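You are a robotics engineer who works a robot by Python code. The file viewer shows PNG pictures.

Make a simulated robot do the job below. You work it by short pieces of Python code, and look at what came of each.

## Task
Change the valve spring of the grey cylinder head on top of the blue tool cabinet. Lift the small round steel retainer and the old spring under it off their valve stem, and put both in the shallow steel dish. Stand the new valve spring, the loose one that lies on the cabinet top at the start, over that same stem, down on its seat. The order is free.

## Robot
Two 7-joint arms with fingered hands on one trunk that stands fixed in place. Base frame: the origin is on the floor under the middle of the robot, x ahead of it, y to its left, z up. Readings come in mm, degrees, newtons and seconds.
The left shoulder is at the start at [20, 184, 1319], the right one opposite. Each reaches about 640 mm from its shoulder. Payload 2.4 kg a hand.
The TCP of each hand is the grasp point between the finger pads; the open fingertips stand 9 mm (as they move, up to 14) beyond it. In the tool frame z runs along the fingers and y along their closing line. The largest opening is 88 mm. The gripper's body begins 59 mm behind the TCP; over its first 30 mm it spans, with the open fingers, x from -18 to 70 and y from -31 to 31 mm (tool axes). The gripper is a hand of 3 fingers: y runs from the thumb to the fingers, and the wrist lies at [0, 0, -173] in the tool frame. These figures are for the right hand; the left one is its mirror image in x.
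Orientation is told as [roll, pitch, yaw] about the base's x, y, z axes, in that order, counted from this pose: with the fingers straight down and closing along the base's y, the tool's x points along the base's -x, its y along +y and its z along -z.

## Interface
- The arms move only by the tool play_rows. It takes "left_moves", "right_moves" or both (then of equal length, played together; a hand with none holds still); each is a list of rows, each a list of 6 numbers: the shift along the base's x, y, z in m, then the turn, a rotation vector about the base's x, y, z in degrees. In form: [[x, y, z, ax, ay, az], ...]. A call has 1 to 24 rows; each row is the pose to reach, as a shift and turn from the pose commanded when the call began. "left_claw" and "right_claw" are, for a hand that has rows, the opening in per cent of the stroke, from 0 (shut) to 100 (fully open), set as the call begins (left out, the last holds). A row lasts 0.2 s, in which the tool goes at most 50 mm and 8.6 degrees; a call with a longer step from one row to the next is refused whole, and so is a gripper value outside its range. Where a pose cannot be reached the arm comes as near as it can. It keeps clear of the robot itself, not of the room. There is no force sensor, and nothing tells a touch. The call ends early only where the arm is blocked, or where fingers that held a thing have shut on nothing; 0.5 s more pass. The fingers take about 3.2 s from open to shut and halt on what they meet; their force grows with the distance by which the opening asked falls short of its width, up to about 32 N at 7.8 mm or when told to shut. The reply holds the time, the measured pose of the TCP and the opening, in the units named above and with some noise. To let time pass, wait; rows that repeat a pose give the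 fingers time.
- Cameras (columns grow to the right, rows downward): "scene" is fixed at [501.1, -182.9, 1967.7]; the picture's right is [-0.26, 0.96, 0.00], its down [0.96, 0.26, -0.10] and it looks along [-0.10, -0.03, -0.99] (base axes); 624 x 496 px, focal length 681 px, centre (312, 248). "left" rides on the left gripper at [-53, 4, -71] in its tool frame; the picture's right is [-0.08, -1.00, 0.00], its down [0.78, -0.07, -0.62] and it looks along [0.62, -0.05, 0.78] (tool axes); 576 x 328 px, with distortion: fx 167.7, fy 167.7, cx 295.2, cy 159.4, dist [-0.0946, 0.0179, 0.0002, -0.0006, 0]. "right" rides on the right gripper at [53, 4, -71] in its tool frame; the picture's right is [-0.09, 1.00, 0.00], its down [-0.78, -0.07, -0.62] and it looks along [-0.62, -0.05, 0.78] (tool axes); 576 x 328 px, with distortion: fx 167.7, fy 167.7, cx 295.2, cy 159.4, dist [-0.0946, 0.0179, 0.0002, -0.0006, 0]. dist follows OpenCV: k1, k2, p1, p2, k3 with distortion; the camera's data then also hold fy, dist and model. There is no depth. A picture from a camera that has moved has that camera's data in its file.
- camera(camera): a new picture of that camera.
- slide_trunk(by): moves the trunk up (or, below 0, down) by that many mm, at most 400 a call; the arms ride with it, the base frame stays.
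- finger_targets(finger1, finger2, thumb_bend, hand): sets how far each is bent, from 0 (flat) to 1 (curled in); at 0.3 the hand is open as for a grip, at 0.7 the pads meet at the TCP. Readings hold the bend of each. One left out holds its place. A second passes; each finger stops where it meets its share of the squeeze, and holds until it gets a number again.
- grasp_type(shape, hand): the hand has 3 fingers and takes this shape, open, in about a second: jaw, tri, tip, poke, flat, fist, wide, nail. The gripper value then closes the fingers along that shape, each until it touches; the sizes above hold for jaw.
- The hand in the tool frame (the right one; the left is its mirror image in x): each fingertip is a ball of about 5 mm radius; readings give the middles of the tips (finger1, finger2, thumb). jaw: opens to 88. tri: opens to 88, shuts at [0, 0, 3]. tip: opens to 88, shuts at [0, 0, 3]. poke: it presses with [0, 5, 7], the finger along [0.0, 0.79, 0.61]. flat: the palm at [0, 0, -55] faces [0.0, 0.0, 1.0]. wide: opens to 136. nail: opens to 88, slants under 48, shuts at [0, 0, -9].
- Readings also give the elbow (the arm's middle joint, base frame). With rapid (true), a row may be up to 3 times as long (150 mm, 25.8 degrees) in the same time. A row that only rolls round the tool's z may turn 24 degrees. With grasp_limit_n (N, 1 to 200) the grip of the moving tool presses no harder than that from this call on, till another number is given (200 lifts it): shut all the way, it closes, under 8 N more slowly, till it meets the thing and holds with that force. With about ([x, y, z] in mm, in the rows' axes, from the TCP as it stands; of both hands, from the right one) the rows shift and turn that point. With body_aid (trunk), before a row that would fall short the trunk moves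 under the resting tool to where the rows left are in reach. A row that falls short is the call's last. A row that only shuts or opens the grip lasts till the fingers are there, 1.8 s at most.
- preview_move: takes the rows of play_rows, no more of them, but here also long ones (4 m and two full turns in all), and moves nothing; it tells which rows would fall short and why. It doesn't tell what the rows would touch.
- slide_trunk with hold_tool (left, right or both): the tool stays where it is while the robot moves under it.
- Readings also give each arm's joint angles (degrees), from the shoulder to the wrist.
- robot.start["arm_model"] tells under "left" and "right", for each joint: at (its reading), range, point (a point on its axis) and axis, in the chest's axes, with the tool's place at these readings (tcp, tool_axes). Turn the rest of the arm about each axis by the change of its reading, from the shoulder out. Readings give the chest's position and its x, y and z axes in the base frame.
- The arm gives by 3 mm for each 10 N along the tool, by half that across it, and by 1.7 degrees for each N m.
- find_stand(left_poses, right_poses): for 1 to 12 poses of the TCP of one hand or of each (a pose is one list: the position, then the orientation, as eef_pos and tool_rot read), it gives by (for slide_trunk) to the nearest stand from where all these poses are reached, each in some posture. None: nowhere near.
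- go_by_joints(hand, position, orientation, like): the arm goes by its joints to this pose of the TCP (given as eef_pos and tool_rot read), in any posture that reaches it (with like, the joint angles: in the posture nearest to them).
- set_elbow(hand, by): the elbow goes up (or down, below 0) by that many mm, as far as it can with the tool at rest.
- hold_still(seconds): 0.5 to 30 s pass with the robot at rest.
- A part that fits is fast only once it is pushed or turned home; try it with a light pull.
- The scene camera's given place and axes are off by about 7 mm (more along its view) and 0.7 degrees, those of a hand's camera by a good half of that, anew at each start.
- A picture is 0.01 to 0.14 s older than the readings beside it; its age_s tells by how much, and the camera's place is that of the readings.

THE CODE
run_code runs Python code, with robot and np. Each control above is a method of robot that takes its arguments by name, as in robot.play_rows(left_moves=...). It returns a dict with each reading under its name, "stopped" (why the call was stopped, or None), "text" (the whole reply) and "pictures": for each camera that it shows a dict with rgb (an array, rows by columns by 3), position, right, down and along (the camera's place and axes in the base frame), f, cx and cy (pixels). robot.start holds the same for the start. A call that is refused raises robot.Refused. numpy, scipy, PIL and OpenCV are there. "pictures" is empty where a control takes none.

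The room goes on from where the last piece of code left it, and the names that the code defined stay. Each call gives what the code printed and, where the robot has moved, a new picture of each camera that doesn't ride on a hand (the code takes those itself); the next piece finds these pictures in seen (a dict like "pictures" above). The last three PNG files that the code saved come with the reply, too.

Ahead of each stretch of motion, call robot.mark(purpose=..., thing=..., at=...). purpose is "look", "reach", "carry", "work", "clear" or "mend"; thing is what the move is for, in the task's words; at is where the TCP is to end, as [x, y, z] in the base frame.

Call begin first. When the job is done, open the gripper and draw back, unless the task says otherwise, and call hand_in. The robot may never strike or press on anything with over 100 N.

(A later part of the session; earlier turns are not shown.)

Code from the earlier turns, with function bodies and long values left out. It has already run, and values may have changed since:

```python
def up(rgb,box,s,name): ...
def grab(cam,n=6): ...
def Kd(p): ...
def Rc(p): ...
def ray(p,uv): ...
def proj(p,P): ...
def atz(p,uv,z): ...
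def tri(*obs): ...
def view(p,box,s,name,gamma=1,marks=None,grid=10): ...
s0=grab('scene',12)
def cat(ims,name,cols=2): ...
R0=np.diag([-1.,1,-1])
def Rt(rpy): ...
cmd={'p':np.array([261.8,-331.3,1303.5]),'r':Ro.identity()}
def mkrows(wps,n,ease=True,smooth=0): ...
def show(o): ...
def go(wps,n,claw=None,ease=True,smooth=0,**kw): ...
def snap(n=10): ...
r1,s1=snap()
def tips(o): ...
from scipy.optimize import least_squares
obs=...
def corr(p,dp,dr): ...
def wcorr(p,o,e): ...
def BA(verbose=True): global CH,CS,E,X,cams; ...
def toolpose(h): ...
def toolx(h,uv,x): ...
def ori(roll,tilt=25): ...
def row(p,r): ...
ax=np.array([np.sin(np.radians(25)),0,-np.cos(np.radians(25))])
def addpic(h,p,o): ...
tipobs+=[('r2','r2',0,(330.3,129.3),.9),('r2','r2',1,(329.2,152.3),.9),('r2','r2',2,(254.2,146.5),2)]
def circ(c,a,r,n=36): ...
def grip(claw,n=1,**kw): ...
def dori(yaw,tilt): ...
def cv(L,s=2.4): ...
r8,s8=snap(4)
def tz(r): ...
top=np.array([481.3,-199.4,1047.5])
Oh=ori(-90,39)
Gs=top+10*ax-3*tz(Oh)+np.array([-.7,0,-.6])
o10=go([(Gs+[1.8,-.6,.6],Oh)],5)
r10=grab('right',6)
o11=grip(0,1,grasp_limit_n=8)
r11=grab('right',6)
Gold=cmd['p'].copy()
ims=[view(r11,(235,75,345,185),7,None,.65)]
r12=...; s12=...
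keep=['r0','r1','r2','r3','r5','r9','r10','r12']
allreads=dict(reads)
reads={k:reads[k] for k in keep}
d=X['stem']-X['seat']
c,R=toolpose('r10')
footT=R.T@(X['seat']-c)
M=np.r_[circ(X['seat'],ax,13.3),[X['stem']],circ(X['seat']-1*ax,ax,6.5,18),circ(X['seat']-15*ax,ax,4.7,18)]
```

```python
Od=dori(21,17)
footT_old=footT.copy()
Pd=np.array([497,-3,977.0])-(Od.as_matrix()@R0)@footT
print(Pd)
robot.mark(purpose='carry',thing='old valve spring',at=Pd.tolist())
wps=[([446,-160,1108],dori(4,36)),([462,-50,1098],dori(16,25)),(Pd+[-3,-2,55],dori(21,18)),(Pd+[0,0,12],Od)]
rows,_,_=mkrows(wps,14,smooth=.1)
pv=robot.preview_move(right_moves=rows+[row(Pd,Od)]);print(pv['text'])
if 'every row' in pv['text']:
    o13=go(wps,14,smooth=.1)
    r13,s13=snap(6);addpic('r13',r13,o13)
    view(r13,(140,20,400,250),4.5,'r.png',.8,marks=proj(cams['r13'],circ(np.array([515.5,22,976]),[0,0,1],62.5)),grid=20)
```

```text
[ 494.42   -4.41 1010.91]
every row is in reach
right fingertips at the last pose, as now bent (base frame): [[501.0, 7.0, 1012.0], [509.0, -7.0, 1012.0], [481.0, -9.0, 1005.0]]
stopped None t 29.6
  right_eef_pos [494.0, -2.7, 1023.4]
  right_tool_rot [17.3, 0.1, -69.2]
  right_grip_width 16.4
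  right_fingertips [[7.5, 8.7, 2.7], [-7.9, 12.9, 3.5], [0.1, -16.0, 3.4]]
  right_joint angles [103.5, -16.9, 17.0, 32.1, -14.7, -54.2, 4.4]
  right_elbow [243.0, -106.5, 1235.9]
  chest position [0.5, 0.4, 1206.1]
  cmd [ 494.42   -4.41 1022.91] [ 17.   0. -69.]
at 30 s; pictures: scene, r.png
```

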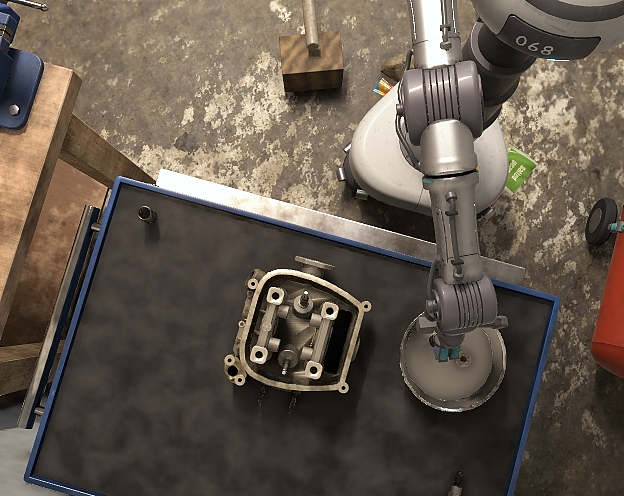

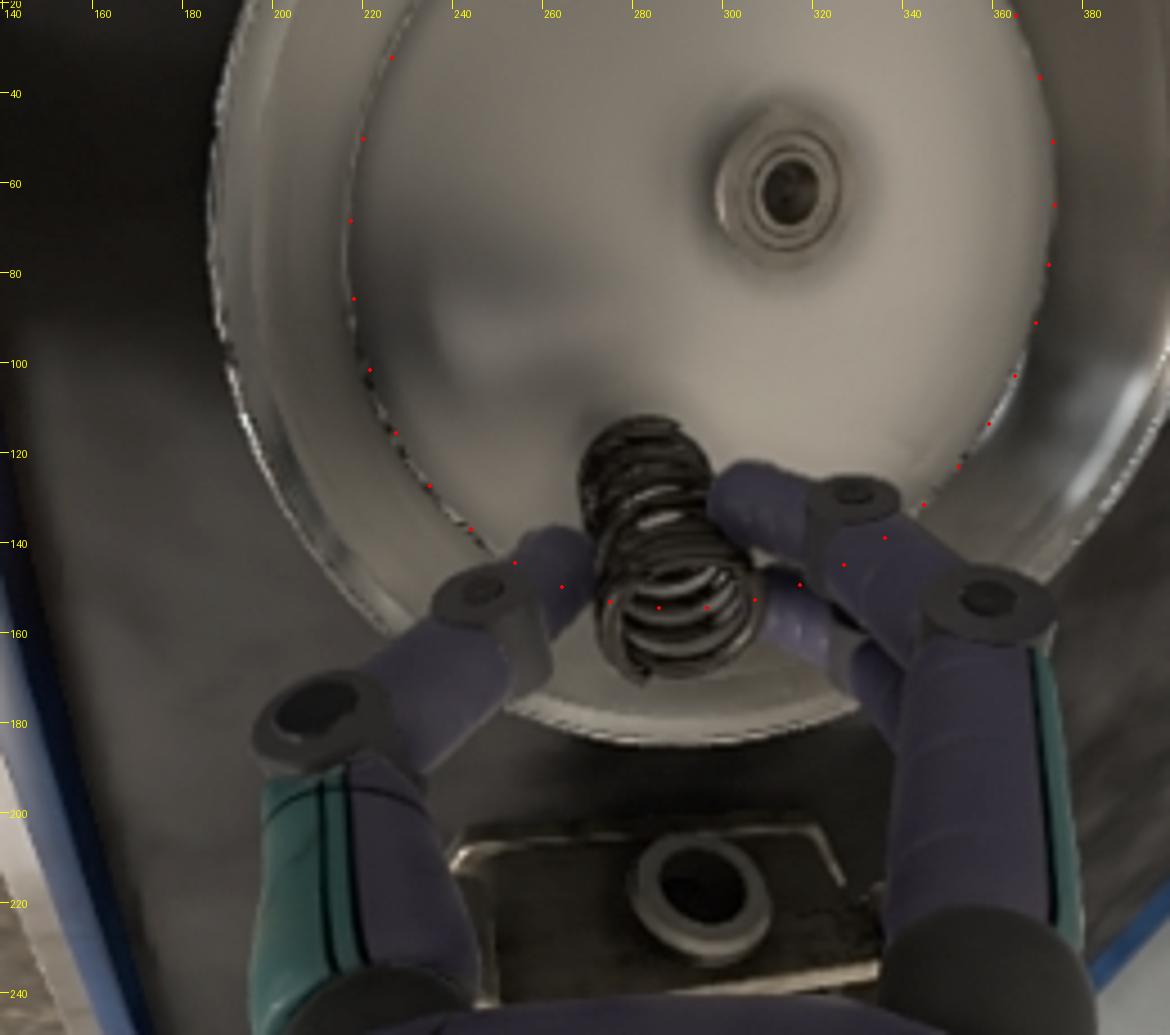

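```python
o=go([(Pd+[0,0,-1.2],Od)],3)
ra=grab('right',4)
robot.mark(purpose='clear',thing='old valve spring',at=(Pd+[0,0,40]).tolist())
o14=grip(42,1)
r14,s14=snap(6);addpic('r14',r14,o14)
cat([view(ra,(225,40,355,195),5.5,None,.7),view(r14,(225,40,355,195),5.5,None,.7)],'r.png')
for z in [974,1014]: print(atz(cams['s'],(150,216.3),z),atz(cams['s'],(144,212.3),z))
print(tri((cams['s'],(144,212.3)),(cams['r0'],(254.6,140))))
```

```text
stopped None t 30.5
  right_eef_pos [495.6, -4.0, 1010.5]
  right_tool_rot [16.8, 0.1, -69.2]
  right_grip_width 15.9
  right_fingertips [[7.5, 8.7, 2.7], [-7.9, 12.9, 3.5], [0.1, -16.0, 3.4]]
  right_joint angles [100.3, -17.3, 16.4, 29.1, -15.0, -54.6, 4.1]
  right_elbow [245.4, -107.3, 1225.4]
  chest position [0.4, 0.3, 1206.1]
  cmd [ 494.42   -4.41 1009.71] [ 17.   0. -69.]
stopped None t 31.9
  right_eef_pos [495.7, -3.9, 1010.7]
  right_tool_rot [16.8, 0.1, -69.2]
  right_grip_width 37.2
  right_fingertips [[8.0, 23.4, 4.4], [-7.7, 22.7, 3.7], [-0.6, -24.6, 2.7]]
  right_joint angles [100.3, -17.3, 16.4, 29.2, -15.0, -54.6, 4.1]
  right_elbow [245.4, -107.3, 1225.4]
  chest position [0.5, 0.3, 1206.1]
[ 435.62 -451.75  974.  ] [ 432.29 -461.99  974.  ]
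[ 438.27 -440.91 1014.  ] [ 435.07 -450.74 1014.  ]
(array([ 434.55, -452.6 , 1005.99]), [0.4, 0.4])
at 32 s; pictures: scene, r.png
```

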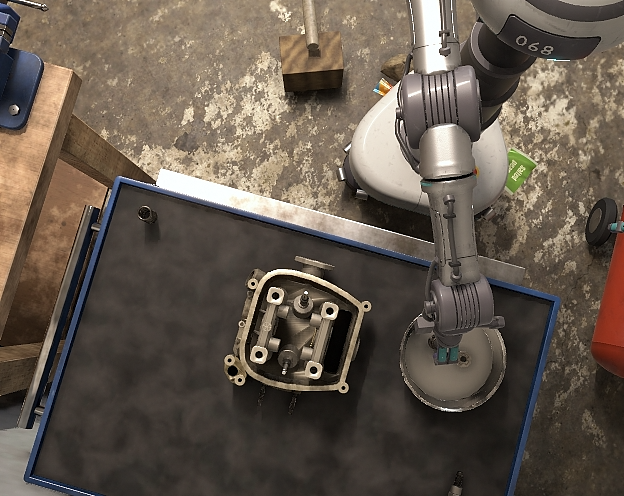

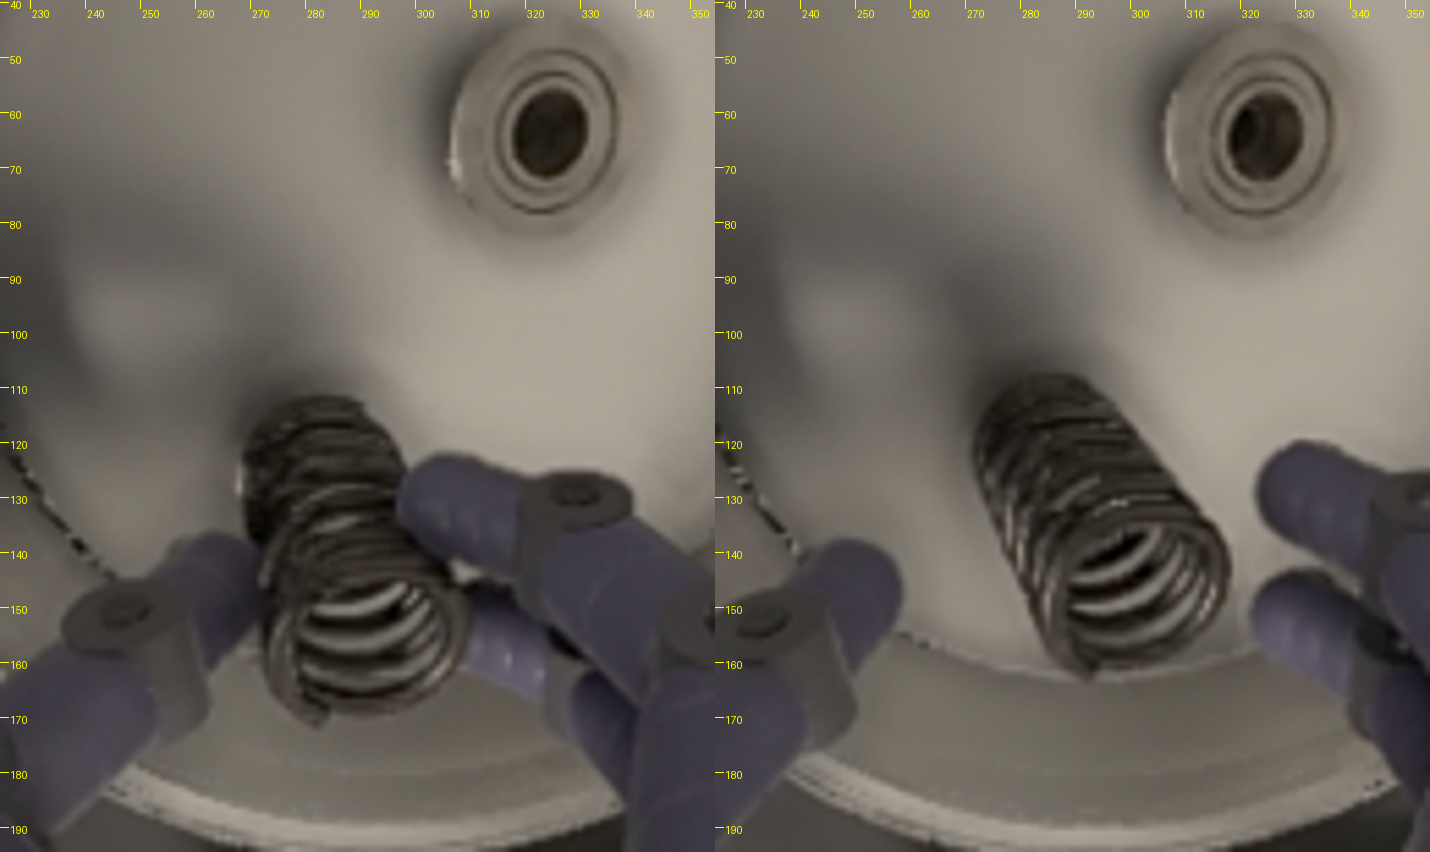

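```python
On=dori(-33,14)
Pn=np.array([434.,-452.,1052])
robot.mark(purpose='reach',thing='new valve spring',at=[434,-452,1002])
p0=cmd['p'].copy()
wps=[(p0+[0,0,62],Od),([445,-130,1102],dori(7,17)),([425,-320,1100],dori(-18,15)),(Pn+[-1,8,18],On),(Pn,On)]
rows,_,_=mkrows(wps,19,smooth=.06)
print(np.array(rows)[:4])
pv=robot.preview_move(right_moves=rows+[row([434,-452,995],On)]);print(pv['text'])
if 'every row' in pv['text']:
    o15=go(wps,19,smooth=.06)
    r15,s15=snap();addpic('r15',r15,o15)
    view(r15,(240,70,340,170),10,'r.png',.7,grid=5)
    cat([view(s15,(420,320,485,380),11,None,.8,grid=5),view(s15,(115,180,180,240),11,None,.7,grid=5)],'a.png')
```

```text
[[ 0.    0.    0.01  0.    0.    0.  ]
 [ 0.    0.    0.03  0.    0.    0.  ]
 [-0.   -0.    0.05 -0.   -0.   -0.47]
 [-0.01 -0.02  0.06 -0.   -0.   -1.99]]
every row is in reach
right fingertips at the last pose, as now bent (base frame): [[459.0, -458.0, 998.0], [449.0, -470.0, 999.0], [414.0, -438.0, 987.0]]
stopped None t 36.2
  right_eef_pos [436.4, -449.8, 1052.2]
  right_tool_rot [14.0, -0.1, -122.8]
  right_grip_width 36.9
  right_fingertips [[8.0, 23.4, 4.4], [-7.7, 22.7, 3.7], [-0.6, -24.6, 2.7]]
  right_joint angles [114.4, 33.2, -3.9, 38.7, -11.2, -58.1, 4.3]
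  right_elbow [212.5, -319.1, 1267.0]
  chest position [1.1, 0.3, 1204.7]
  cmd [ 434. -452. 1052.] [  14.    0. -123.]
at 36 s; pictures: scene, r.png, a.png
```

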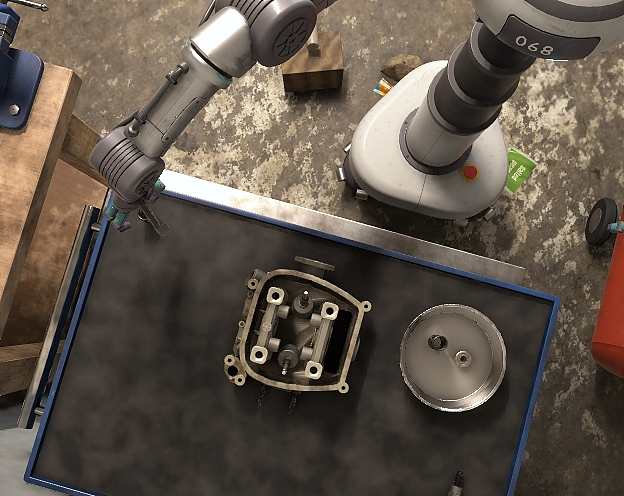

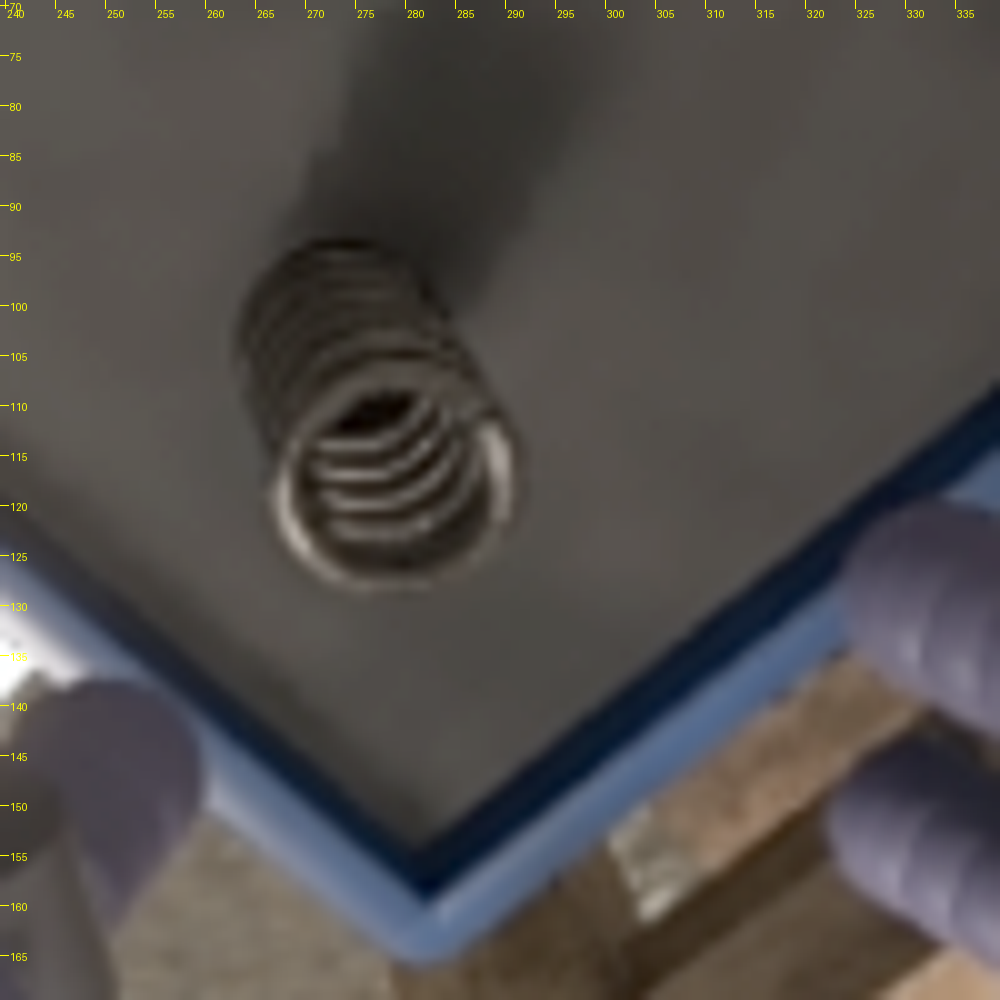

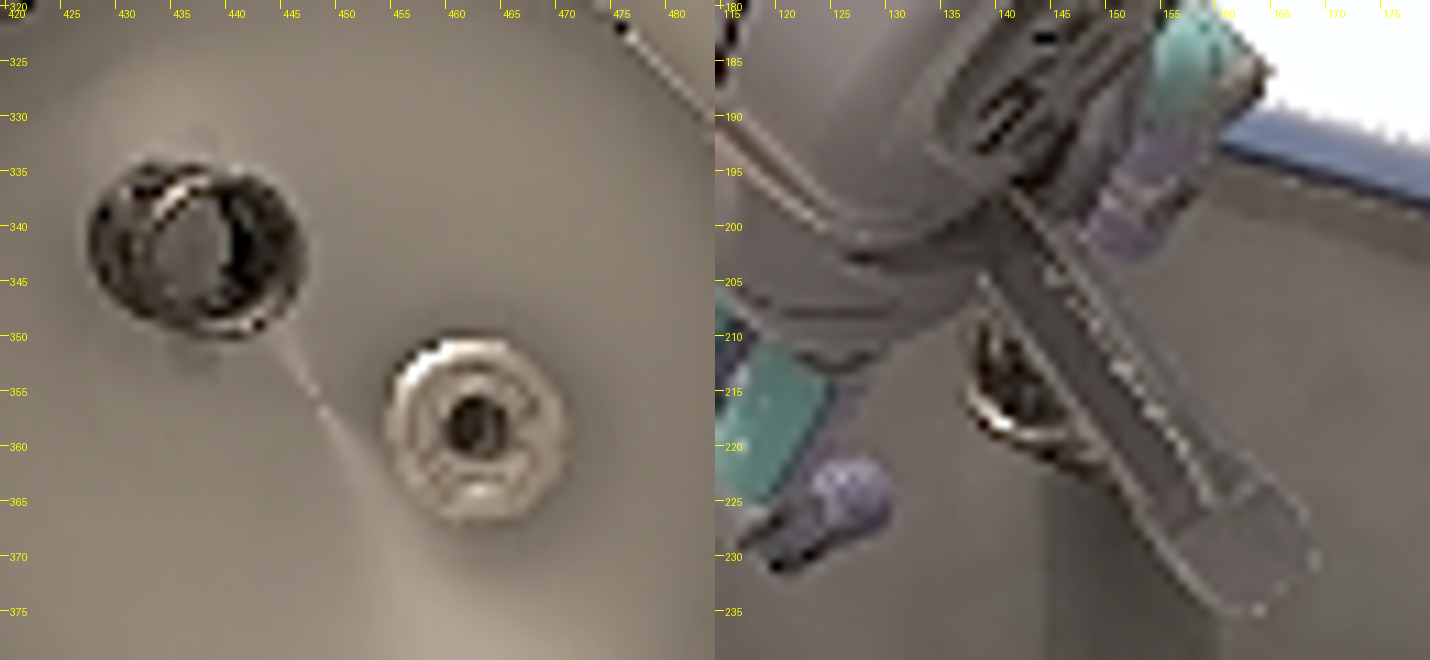

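```python
for k in ['r13','r14']: allreads[k]=reads.pop(k)
obs['newtop']={'s':(144,212.4),'r15':(278.6,117.4),'r1':(60,66,3.)}
obs['newbot']={'s':(150,216.3,.7),'r15':(272.8,103.6,.6),'r1':(81.5,47,3.)}
tipobs+=[('r15','s',0,(127,224.7),.6),('r15','s',2,(151.8,199.8),.8)]
BA()
print(tri((cams['s'],(144,212.4)),(cams['r15'],(278.6,117.4))),tri((cams['s'],(150,216.3)),(cams['r15'],(272.8,103.6))))
c14=corr(r14,CH[:3],CH[3:]);c13=corr(r13,CH[:3],CH[3:]);c8=corr(r8,CH[:3],CH[3:])
print('old top in dish',tri((cams['s'],(439.5,342.8)),(c14,(300.5,146.5))))
print('ret in dish',tri((cams['s'],(462.8,358.3)),(c14,(324.3,63.8)),(c8,(295.5,136.3))))
def ringfit(cam,uvs,a,r,c0):
    def f(x):
        out=[]
        for uv in uvs:
            o,v=ray(cam,uv);P=o+v*((x-o)@a)/(v@a);out.append(np.linalg.norm(P-x)-r)
        return out
    so=least_squares(f,c0);return so.x,so.fun
print(ringfit(cams['r15'],[(267.8,119),(289.6,116),(279,107),(278,128),(269.8,124.6),(288.3,112.5),(285.8,125.3)],np.array([0,0,1.]),9.25,X['newtop']))
M=np.r_[circ(X['newtop'],[0,0,1],9.25),circ(X['newbot'],[0,0,1],10.5)]
cat([view(r15,(255,85,300,135),16,None,.7,marks=proj(cams['r15'],M),grid=5),view(s0,(125,190,170,240),16,None,.7,marks=proj(cams['s'],M),grid=5),view(r1,(36,28,104,84),10,None,.6,grid=5,marks=proj(cams['r1'],M))],'r.png')
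```

```text
res seat r9 [0.54 0.85]
  res stem2 r2 [-0.03 -0.91]
  res newbot r1 [-2.03 -0.08]
  tip r1 r1 0 [ 1.5  -0.44]
  tip r1 r1 1 [1.   0.11]
  tip r1 r1 2 [0.55 0.97]
  tip r0 r0 1 [-0.87 -0.13]
  tip r0 r0 2 [1.88 0.17]
  tip r1 s 2 [ 0.5  -1.04]
  tip r0 s 1 [-1.08  0.33]
  tip r2 r2 0 [-0.59 -1.36]
  tip r2 r2 1 [-1.43 -0.87]
  tip r2 r2 2 [-2.42  1.45]
  tip r15 s 0 [1.23 0.04]
  tip r15 s 2 [ 0.49 -1.31]
cost 41.50044918868156 CS [ 4.36  1.38 -0.74  0.76  0.48  0.41] CH [ 3.31  4.58 -7.09  0.25 -0.09  0.33] [0.37 0.33 0.53 0.13 0.13 0.16]
ret [ 481.09 -199.84 1049.16] [0.42 0.37 0.64]
stem [ 482.94 -199.83 1046.05] [0.41 0.36 0.61]
seat [ 499.52 -199.72 1009.27] [0.59 0.47 1.13]
post1 [ 498.56 -237.02 1066.74] [0.41 0.43 0.53]
post2 [ 578.48 -236.87 1066.82] [0.61 0.54 0.63]
stem2 [ 593.77 -199.46 1046.34] [0.73 0.55 0.85]
seat2 [ 577.54 -199.51 1012.17] [0.74 0.54 1.02]
boss [ 490.72 -274.97 1019.16] [0.39 0.49 0.67]
boss2 [ 478.11 -115.04 1018.92] [0.67 0.53 0.76]
h1 [ 600.73 -276.66 1020.59] [0.75 0.69 1.98]
h2 [ 623.   -255.42 1019.38] [0.81 0.7  2.01]
newtop [ 435.65 -456.4   998.68] [0.7  1.54 3.66]
newbot [ 435.84 -456.11  963.26] [0.84 1.84 5.25]
post3 [ 498.93 -162.79 1065.94] [0.56 0.35 0.61]
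r0 [ 0.03  0.12  0.04 -0.01 -0.05 -0.03]
r1 [ 0.46 -0.25  0.27  0.04 -0.03  0.01]
r2 [ 0.54 -0.16  0.26 -0.08 -0.04  0.23]
r3 [ 0.01 -0.19 -0.47  0.07 -0.01 -0.01]
r5 [-0.52 -0.16 -0.09 -0.    0.04 -0.03]
r9 [ 0.19  0.19  0.43  0.01 -0.02 -0.04]
r10 [-0.51  0.29 -0.38  0.01  0.   -0.  ]
r12 [-0.08  0.13 -0.09  0.02  0.02  0.01]
r15 [-0.13  0.01  0.01  0.03  0.03 -0.02]
(array([ 435.35, -456.38,  998.32]), [0.6, 0.6]) (array([ 436.04, -455.04,  966.46]), [0.2, 0.2])
old top in dish (array([ 500.  ,   -2.08, 1013.32]), [0.3, 0.3])
ret in dish (array([512.53,  41.02, 983.82]), [0.6, 0.7, 0.6])
(array([ 436.12, -455.76, 1001.65]), array([-0.16,  0.02,  0.13, -0.07,  0.14, -0.14,  0.08]))
at 36 s; pictures: r.png
```

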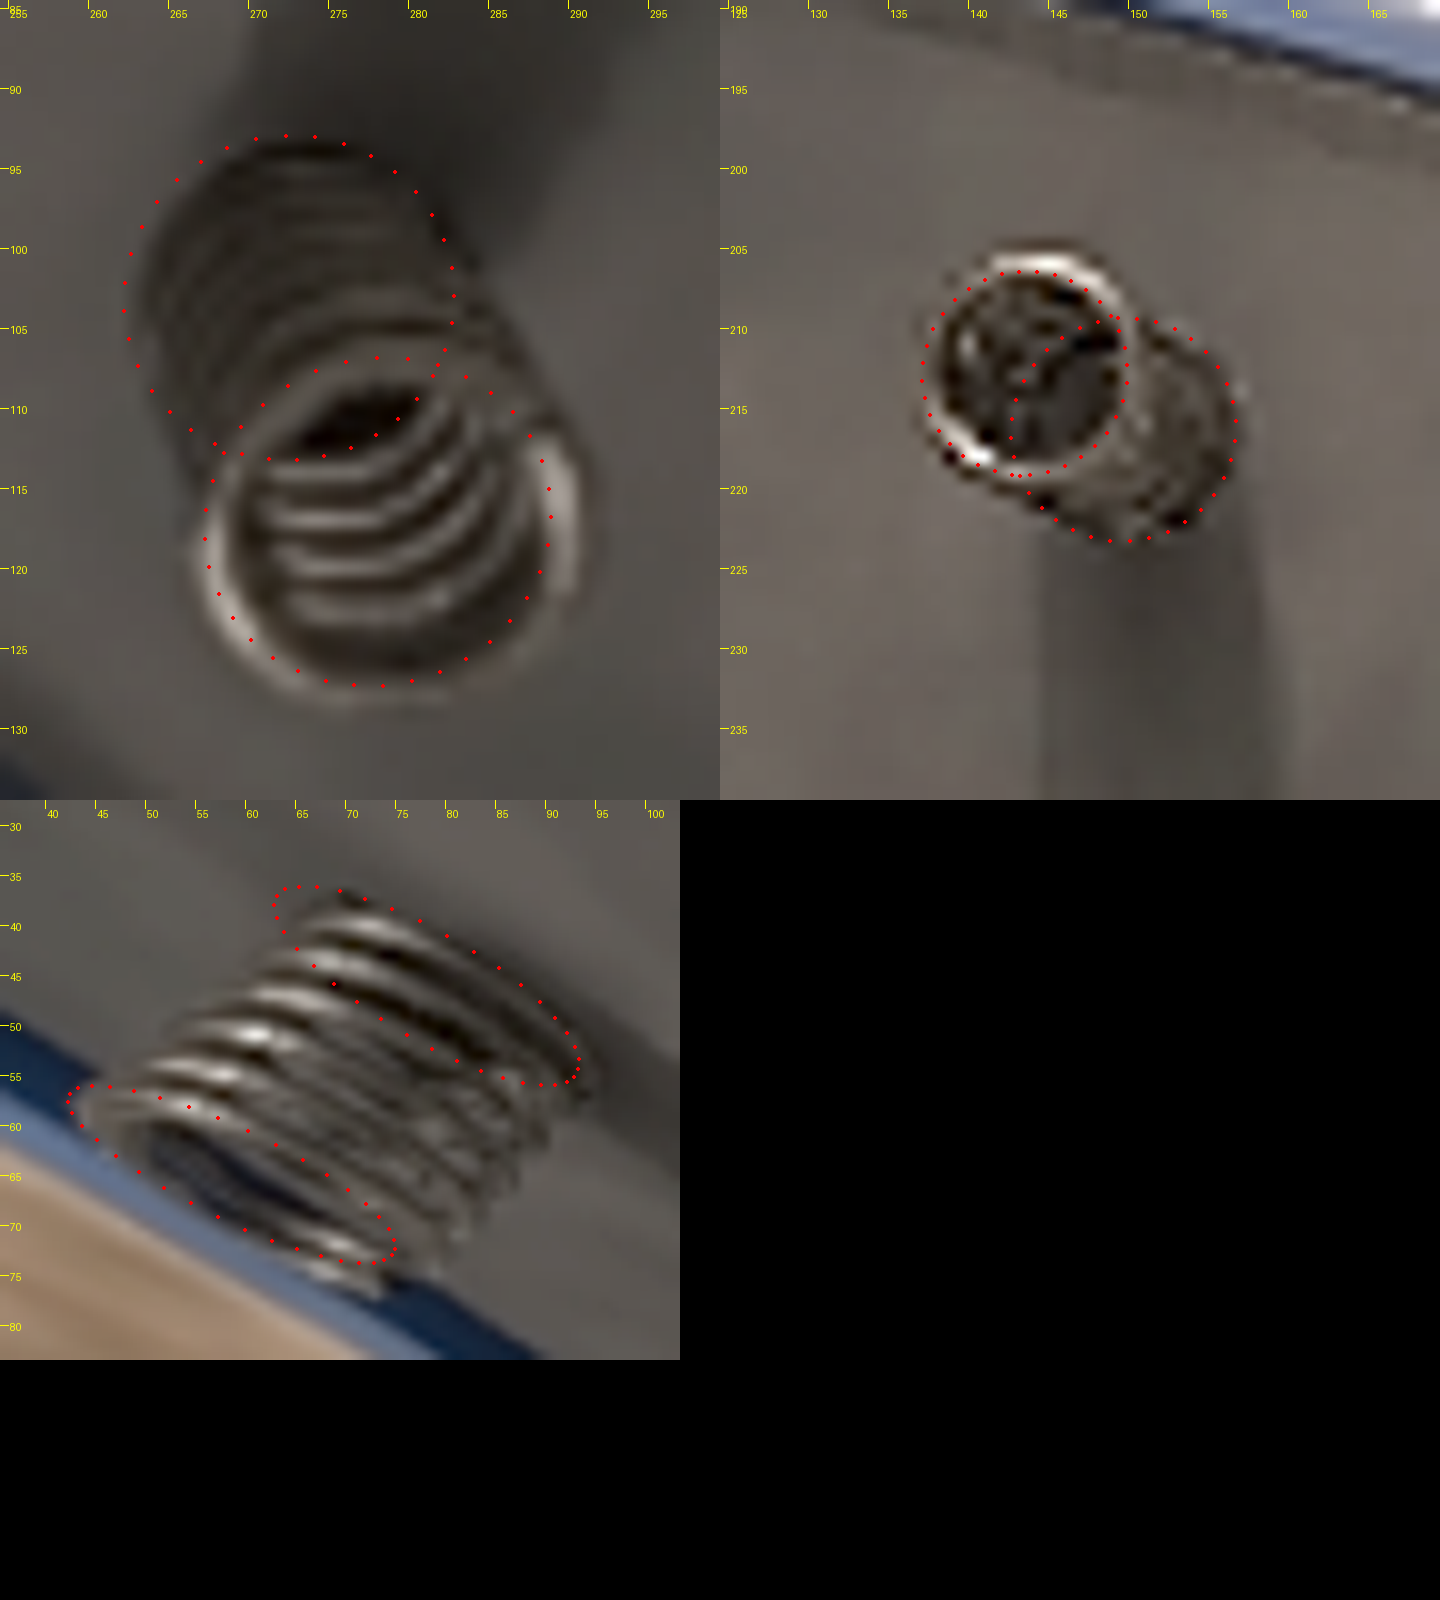

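```python
robot.mark(purpose='reach',thing='new valve spring',at=[435.5,-455.3,995])
o16=go([(np.array([434.2,-456.3,1014]),On)],5)
r16=grab('right',10);addpic('r16',r16,o16)
M=np.r_[circ(np.array([436.1,-455.7,1001.6]),[0,0,1],9.25),circ(np.array([436.1,-455.7,965]),[0,0,1],10.5)]
cat([view(r16,(255,95,315,160),12,None,.7,grid=5),view(r16,(255,95,315,160),12,None,.7,marks=proj(cams['r16'],M),grid=5)],'r.png')
```

```text
stopped None t 37.6
  right_eef_pos [434.2, -454.5, 1015.4]
  right_tool_rot [14.0, -0.1, -122.8]
  right_grip_width 36.9
  right_fingertips [[8.0, 23.4, 4.4], [-7.7, 22.7, 3.7], [-0.6, -24.6, 2.7]]
  right_joint angles [107.6, 34.3, -1.8, 36.6, -9.7, -54.2, 3.1]
  right_elbow [214.4, -320.7, 1242.9]
  chest position [1.1, 0.2, 1204.7]
  cmd [ 434.2 -456.3 1014. ] [  14.    0. -123.]
at 38 s; pictures: scene, r.png
```

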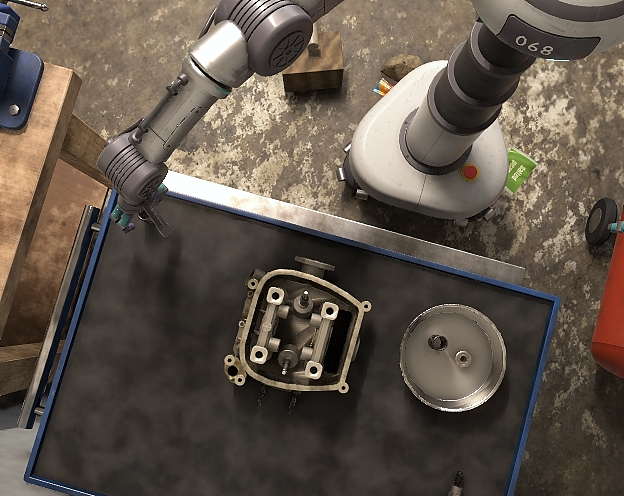

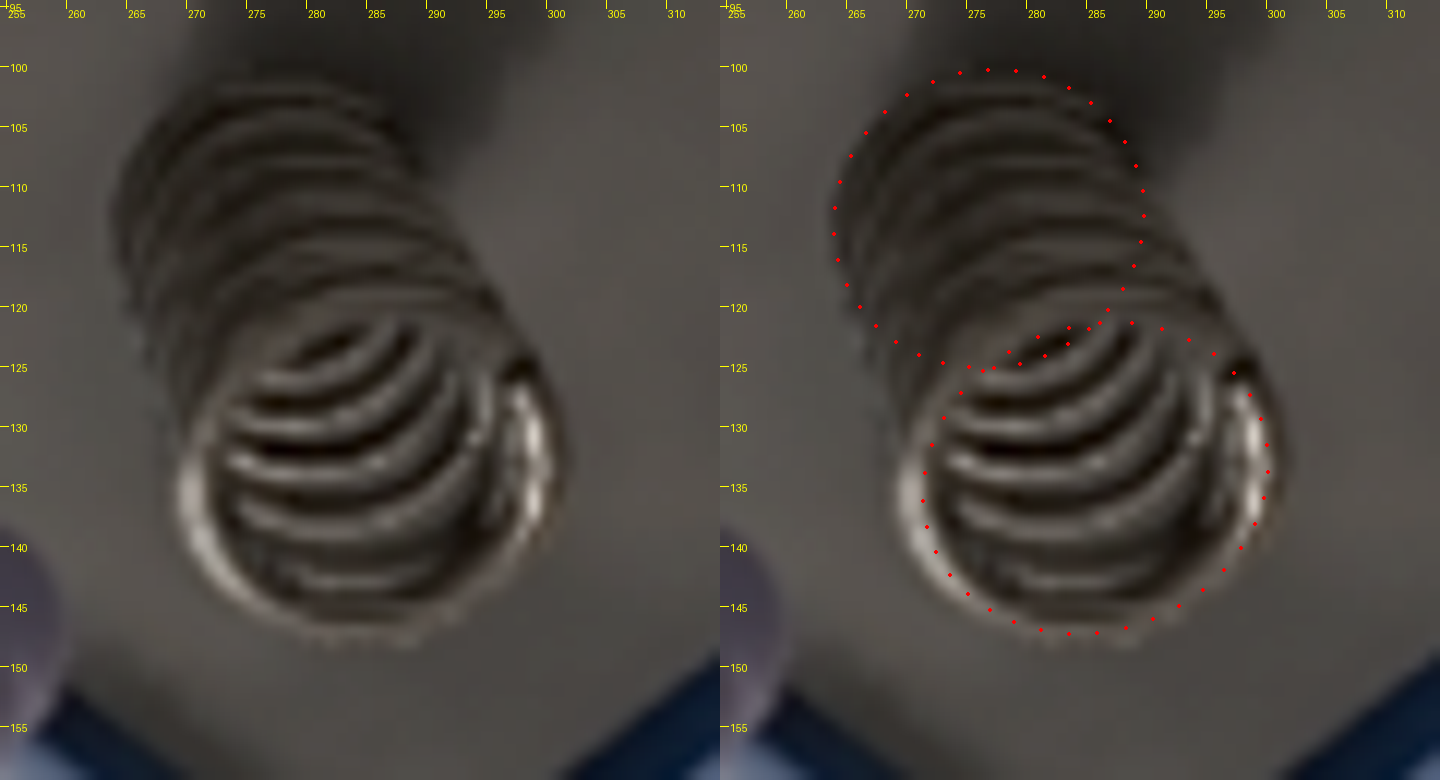

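```python
nt,e=ringfit(cams['r16'],[(270.4,136),(299,133),(286,120),(284,147.3),(273,143),(297.7,127.5),(295,143.3),(276,124.3)],np.array([0,0,1.]),9.25,X['newtop']);print(nt,e)
ot,e=ringfit(cams['r10'],[(274.8,157),(307.8,153),(292,140),(290,167.2),(278,163.5),(303.5,161),(280,145)],ax,9.25,top);print(ot,e)
c,R=toolpose('r10');print('old top in tool',R.T@(ot-c),'seat',np.linalg.norm(ot-X['seat']))
c,R=toolpose('r16');nT=R.T@(nt-c);print('new top in tool',nT)
dv=R@(nT-np.array([0,2.6,-6.5]));print(dv)
if np.linalg.norm(dv[:2])<4 and -25<dv[2]<-15:
    o17=go([(cmd['p']+dv,On)],4)
    r17=grab('right',10);addpic('r17',r17,o17)
    cat([view(r17,(240,90,335,185),8,None,.7,grid=5),view(r10,(240,90,335,185),8,None,.7,grid=5)],'r.png')
```

```text
[ 436.13 -454.07 1003.37] [-0.21 -0.31  0.46 -0.01 -0.02 -0.28  0.38 -0.07]
[ 482.58 -200.92 1045.48] [ 0.07  0.16 -0.13 -0.14  0.07 -0.05  0.01]
old top in tool [-0.9   2.16 -5.41] seat 39.994589530940296
new top in tool [ 1.43 -1.56 12.01]
[  1.13   0.93 -18.97]
stopped None t 38.8
  right_eef_pos [434.6, -454.2, 995.5]
  right_tool_rot [14.1, -0.1, -122.8]
  right_grip_width 36.9
  right_fingertips [[8.0, 23.4, 4.4], [-7.7, 22.7, 3.7], [-0.6, -24.6, 2.7]]
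  right_joint angles [103.7, 34.4, -0.5, 34.7, -8.7, -52.8, 2.7]
  right_elbow [218.8, -319.1, 1224.9]
  chest position [1.1, 0.3, 1204.7]
  cmd [ 435.33 -455.37  995.03] [  14.    0. -123.]
at 39 s; pictures: scene, r.png
```

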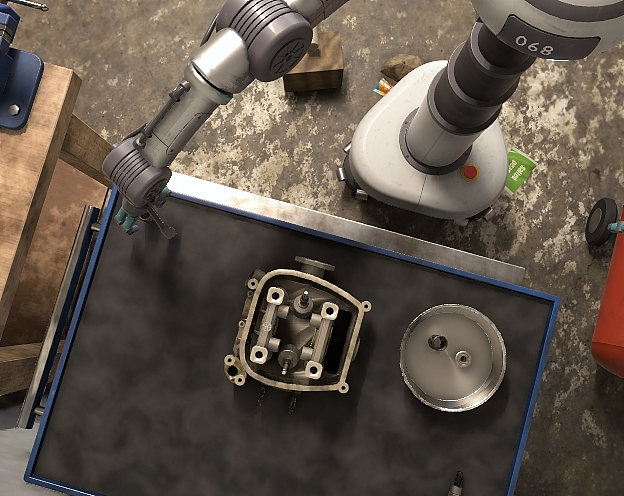

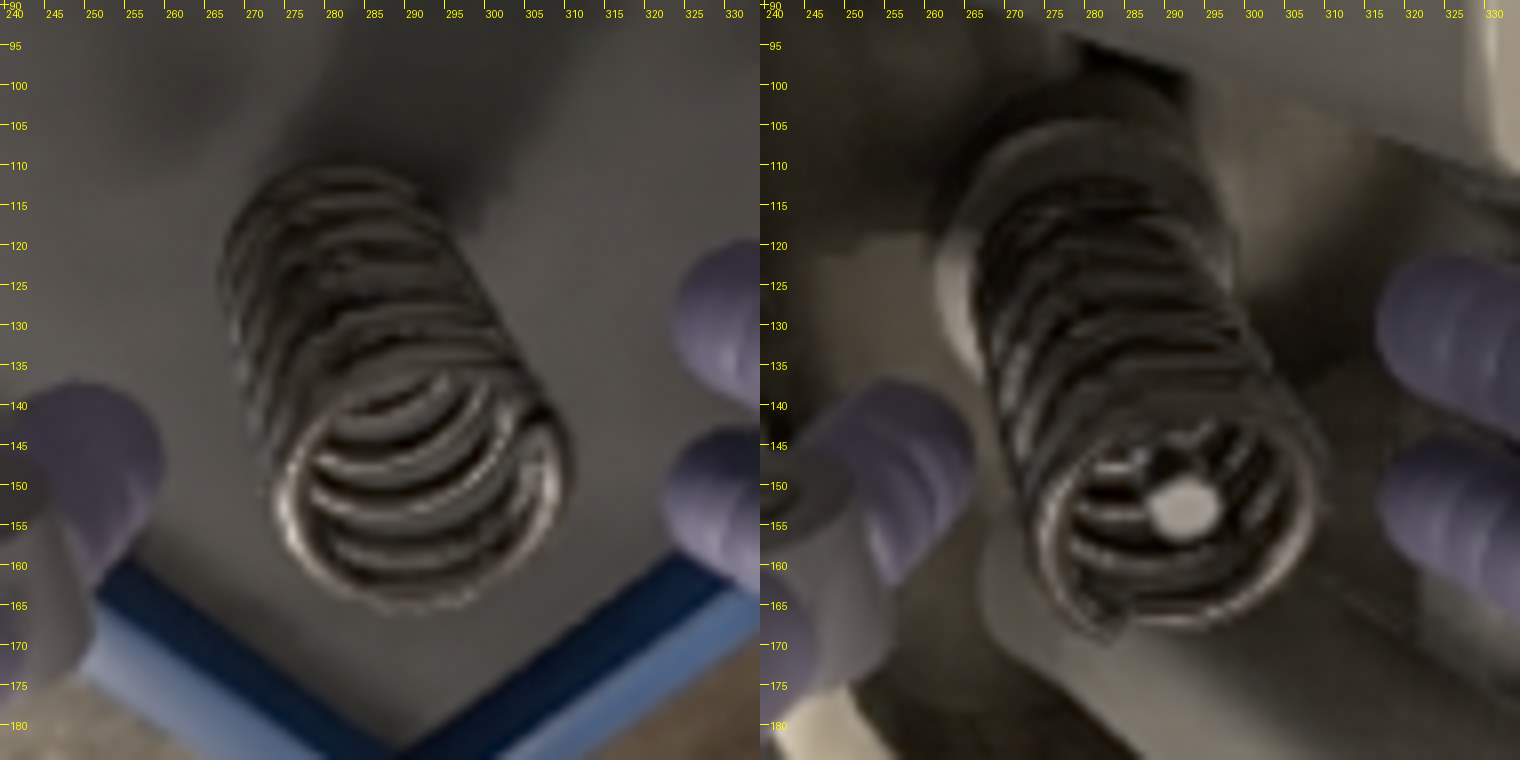

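```python
o18=grip(0,1,grasp_limit_n=8)
r18=grab('right',10);addpic('r18',r18,o18)
cat([view(r18,(240,90,335,185),8,None,.7,grid=5),view(r11,(240,90,335,185),8,None,.7,grid=5)],'r.png')
```

```text
stopped None t 40.5
  right_eef_pos [434.6, -454.1, 995.6]
  right_tool_rot [14.0, -0.1, -122.8]
  right_grip_width 14.3
  right_fingertips [[8.0, 12.3, 3.6], [-7.3, 14.2, 3.4], [0.1, -12.0, 3.7]]
  right_joint angles [103.7, 34.4, -0.5, 34.7, -8.7, -52.8, 2.7]
  right_elbow [218.8, -319.1, 1224.9]
  chest position [1.1, 0.3, 1204.7]
at 40 s; pictures: scene, r.png
```

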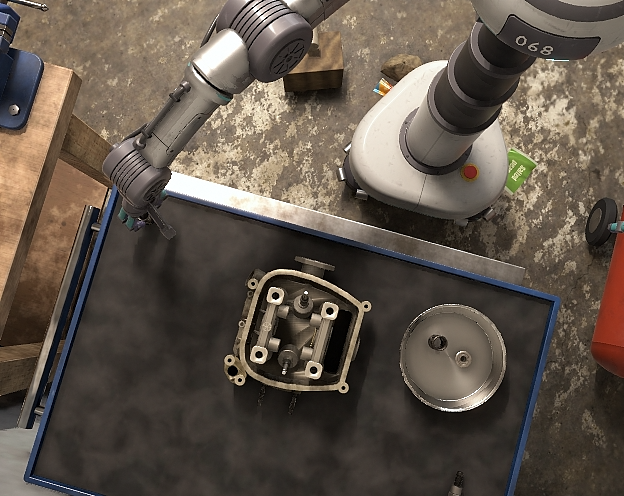

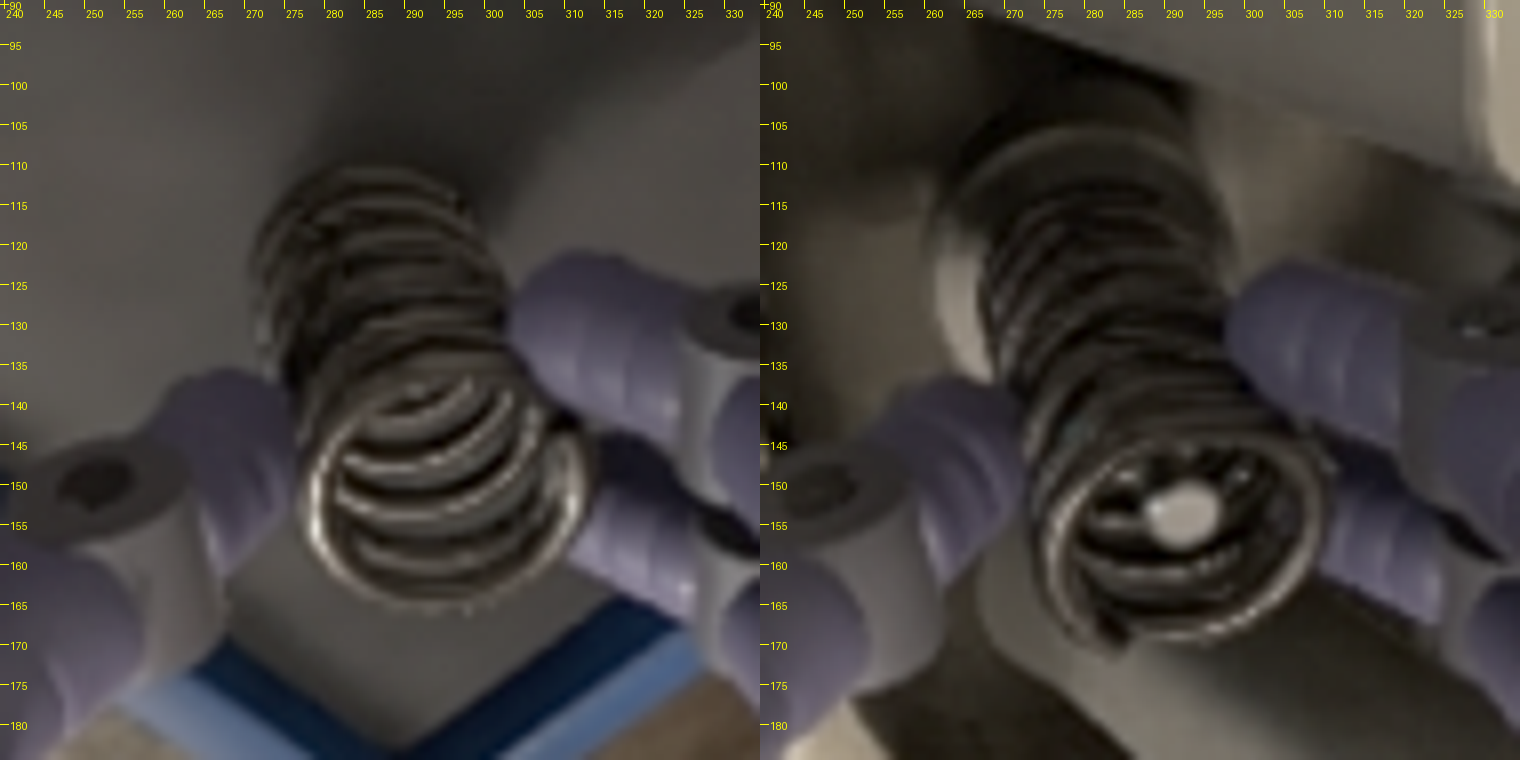

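```python
Oi=ori(-90,37.6)
footT=np.array([1.5,-4.6,33])
Pseat=X['seat']-(Oi.as_matrix()@R0)@footT
Ppre=Pseat-54*ax+np.array([0,-.6,-.3])
print(Pseat,Ppre)
robot.mark(purpose='carry',thing='new valve spring',at=Pseat.tolist())
p0=cmd['p'].copy()
wps=[(p0+[0,0,55],On),([432,-340,1110],dori(-18,25)),(Ppre-26*ax+[0,-15,0],Oi),(Ppre,Oi)]
rows,_,_=mkrows(wps,16,smooth=.08)
pv=robot.preview_move(right_moves=rows+[row(Pseat,Oi)]);print(pv['text'])
if 'every row' in pv['text']:
    o19=go(wps,16,smooth=.08)
    r19,s19=snap(14);addpic('r19',r19,o19)
    M=np.r_[circ(X['seat'],ax,13.3),[X['stem'],X['post1'],X['post3'],X['boss']]]
    view(r19,(235,45,345,185),8,'r.png',.7,marks=proj(cams['r19'],M),grid=5)
    cat([view(r19,(252,82,318,172),11,None,.7,grid=5),view(r17,(252,82,318,172),11,None,.6,grid=5)],'b.png')
    view(s19,(270,250,340,325),12,'a.png',.7,grid=5)
```

```text
[ 483.03 -201.22 1038.22] [ 460.21 -201.82 1086.86]
every row is in reach
right fingertips at the last pose, as now bent (base frame): [[495.0, -192.0, 1043.0], [497.0, -208.0, 1044.0], [475.0, -200.0, 1029.0]]
stopped None t 44.3
  right_eef_pos [461.2, -200.3, 1085.0]
  right_tool_rot [37.7, 0.2, -89.8]
  right_grip_width 15.5
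  right_fingertips [[7.7, 11.5, 3.6], [-8.1, 13.2, 2.5], [0.1, -12.0, 3.7]]
  right_joint angles [140.8, 4.6, 0.2, 100.0, -16.0, -3.2, 11.6]
  right_elbow [189.7, -202.8, 1373.4]
  chest position [1.1, 0.2, 1204.7]
  cmd [ 460.21 -201.82 1086.86] [ 37.6  -0.  -90. ]
at 44 s; pictures: scene, r.png, b.png, a.png
```

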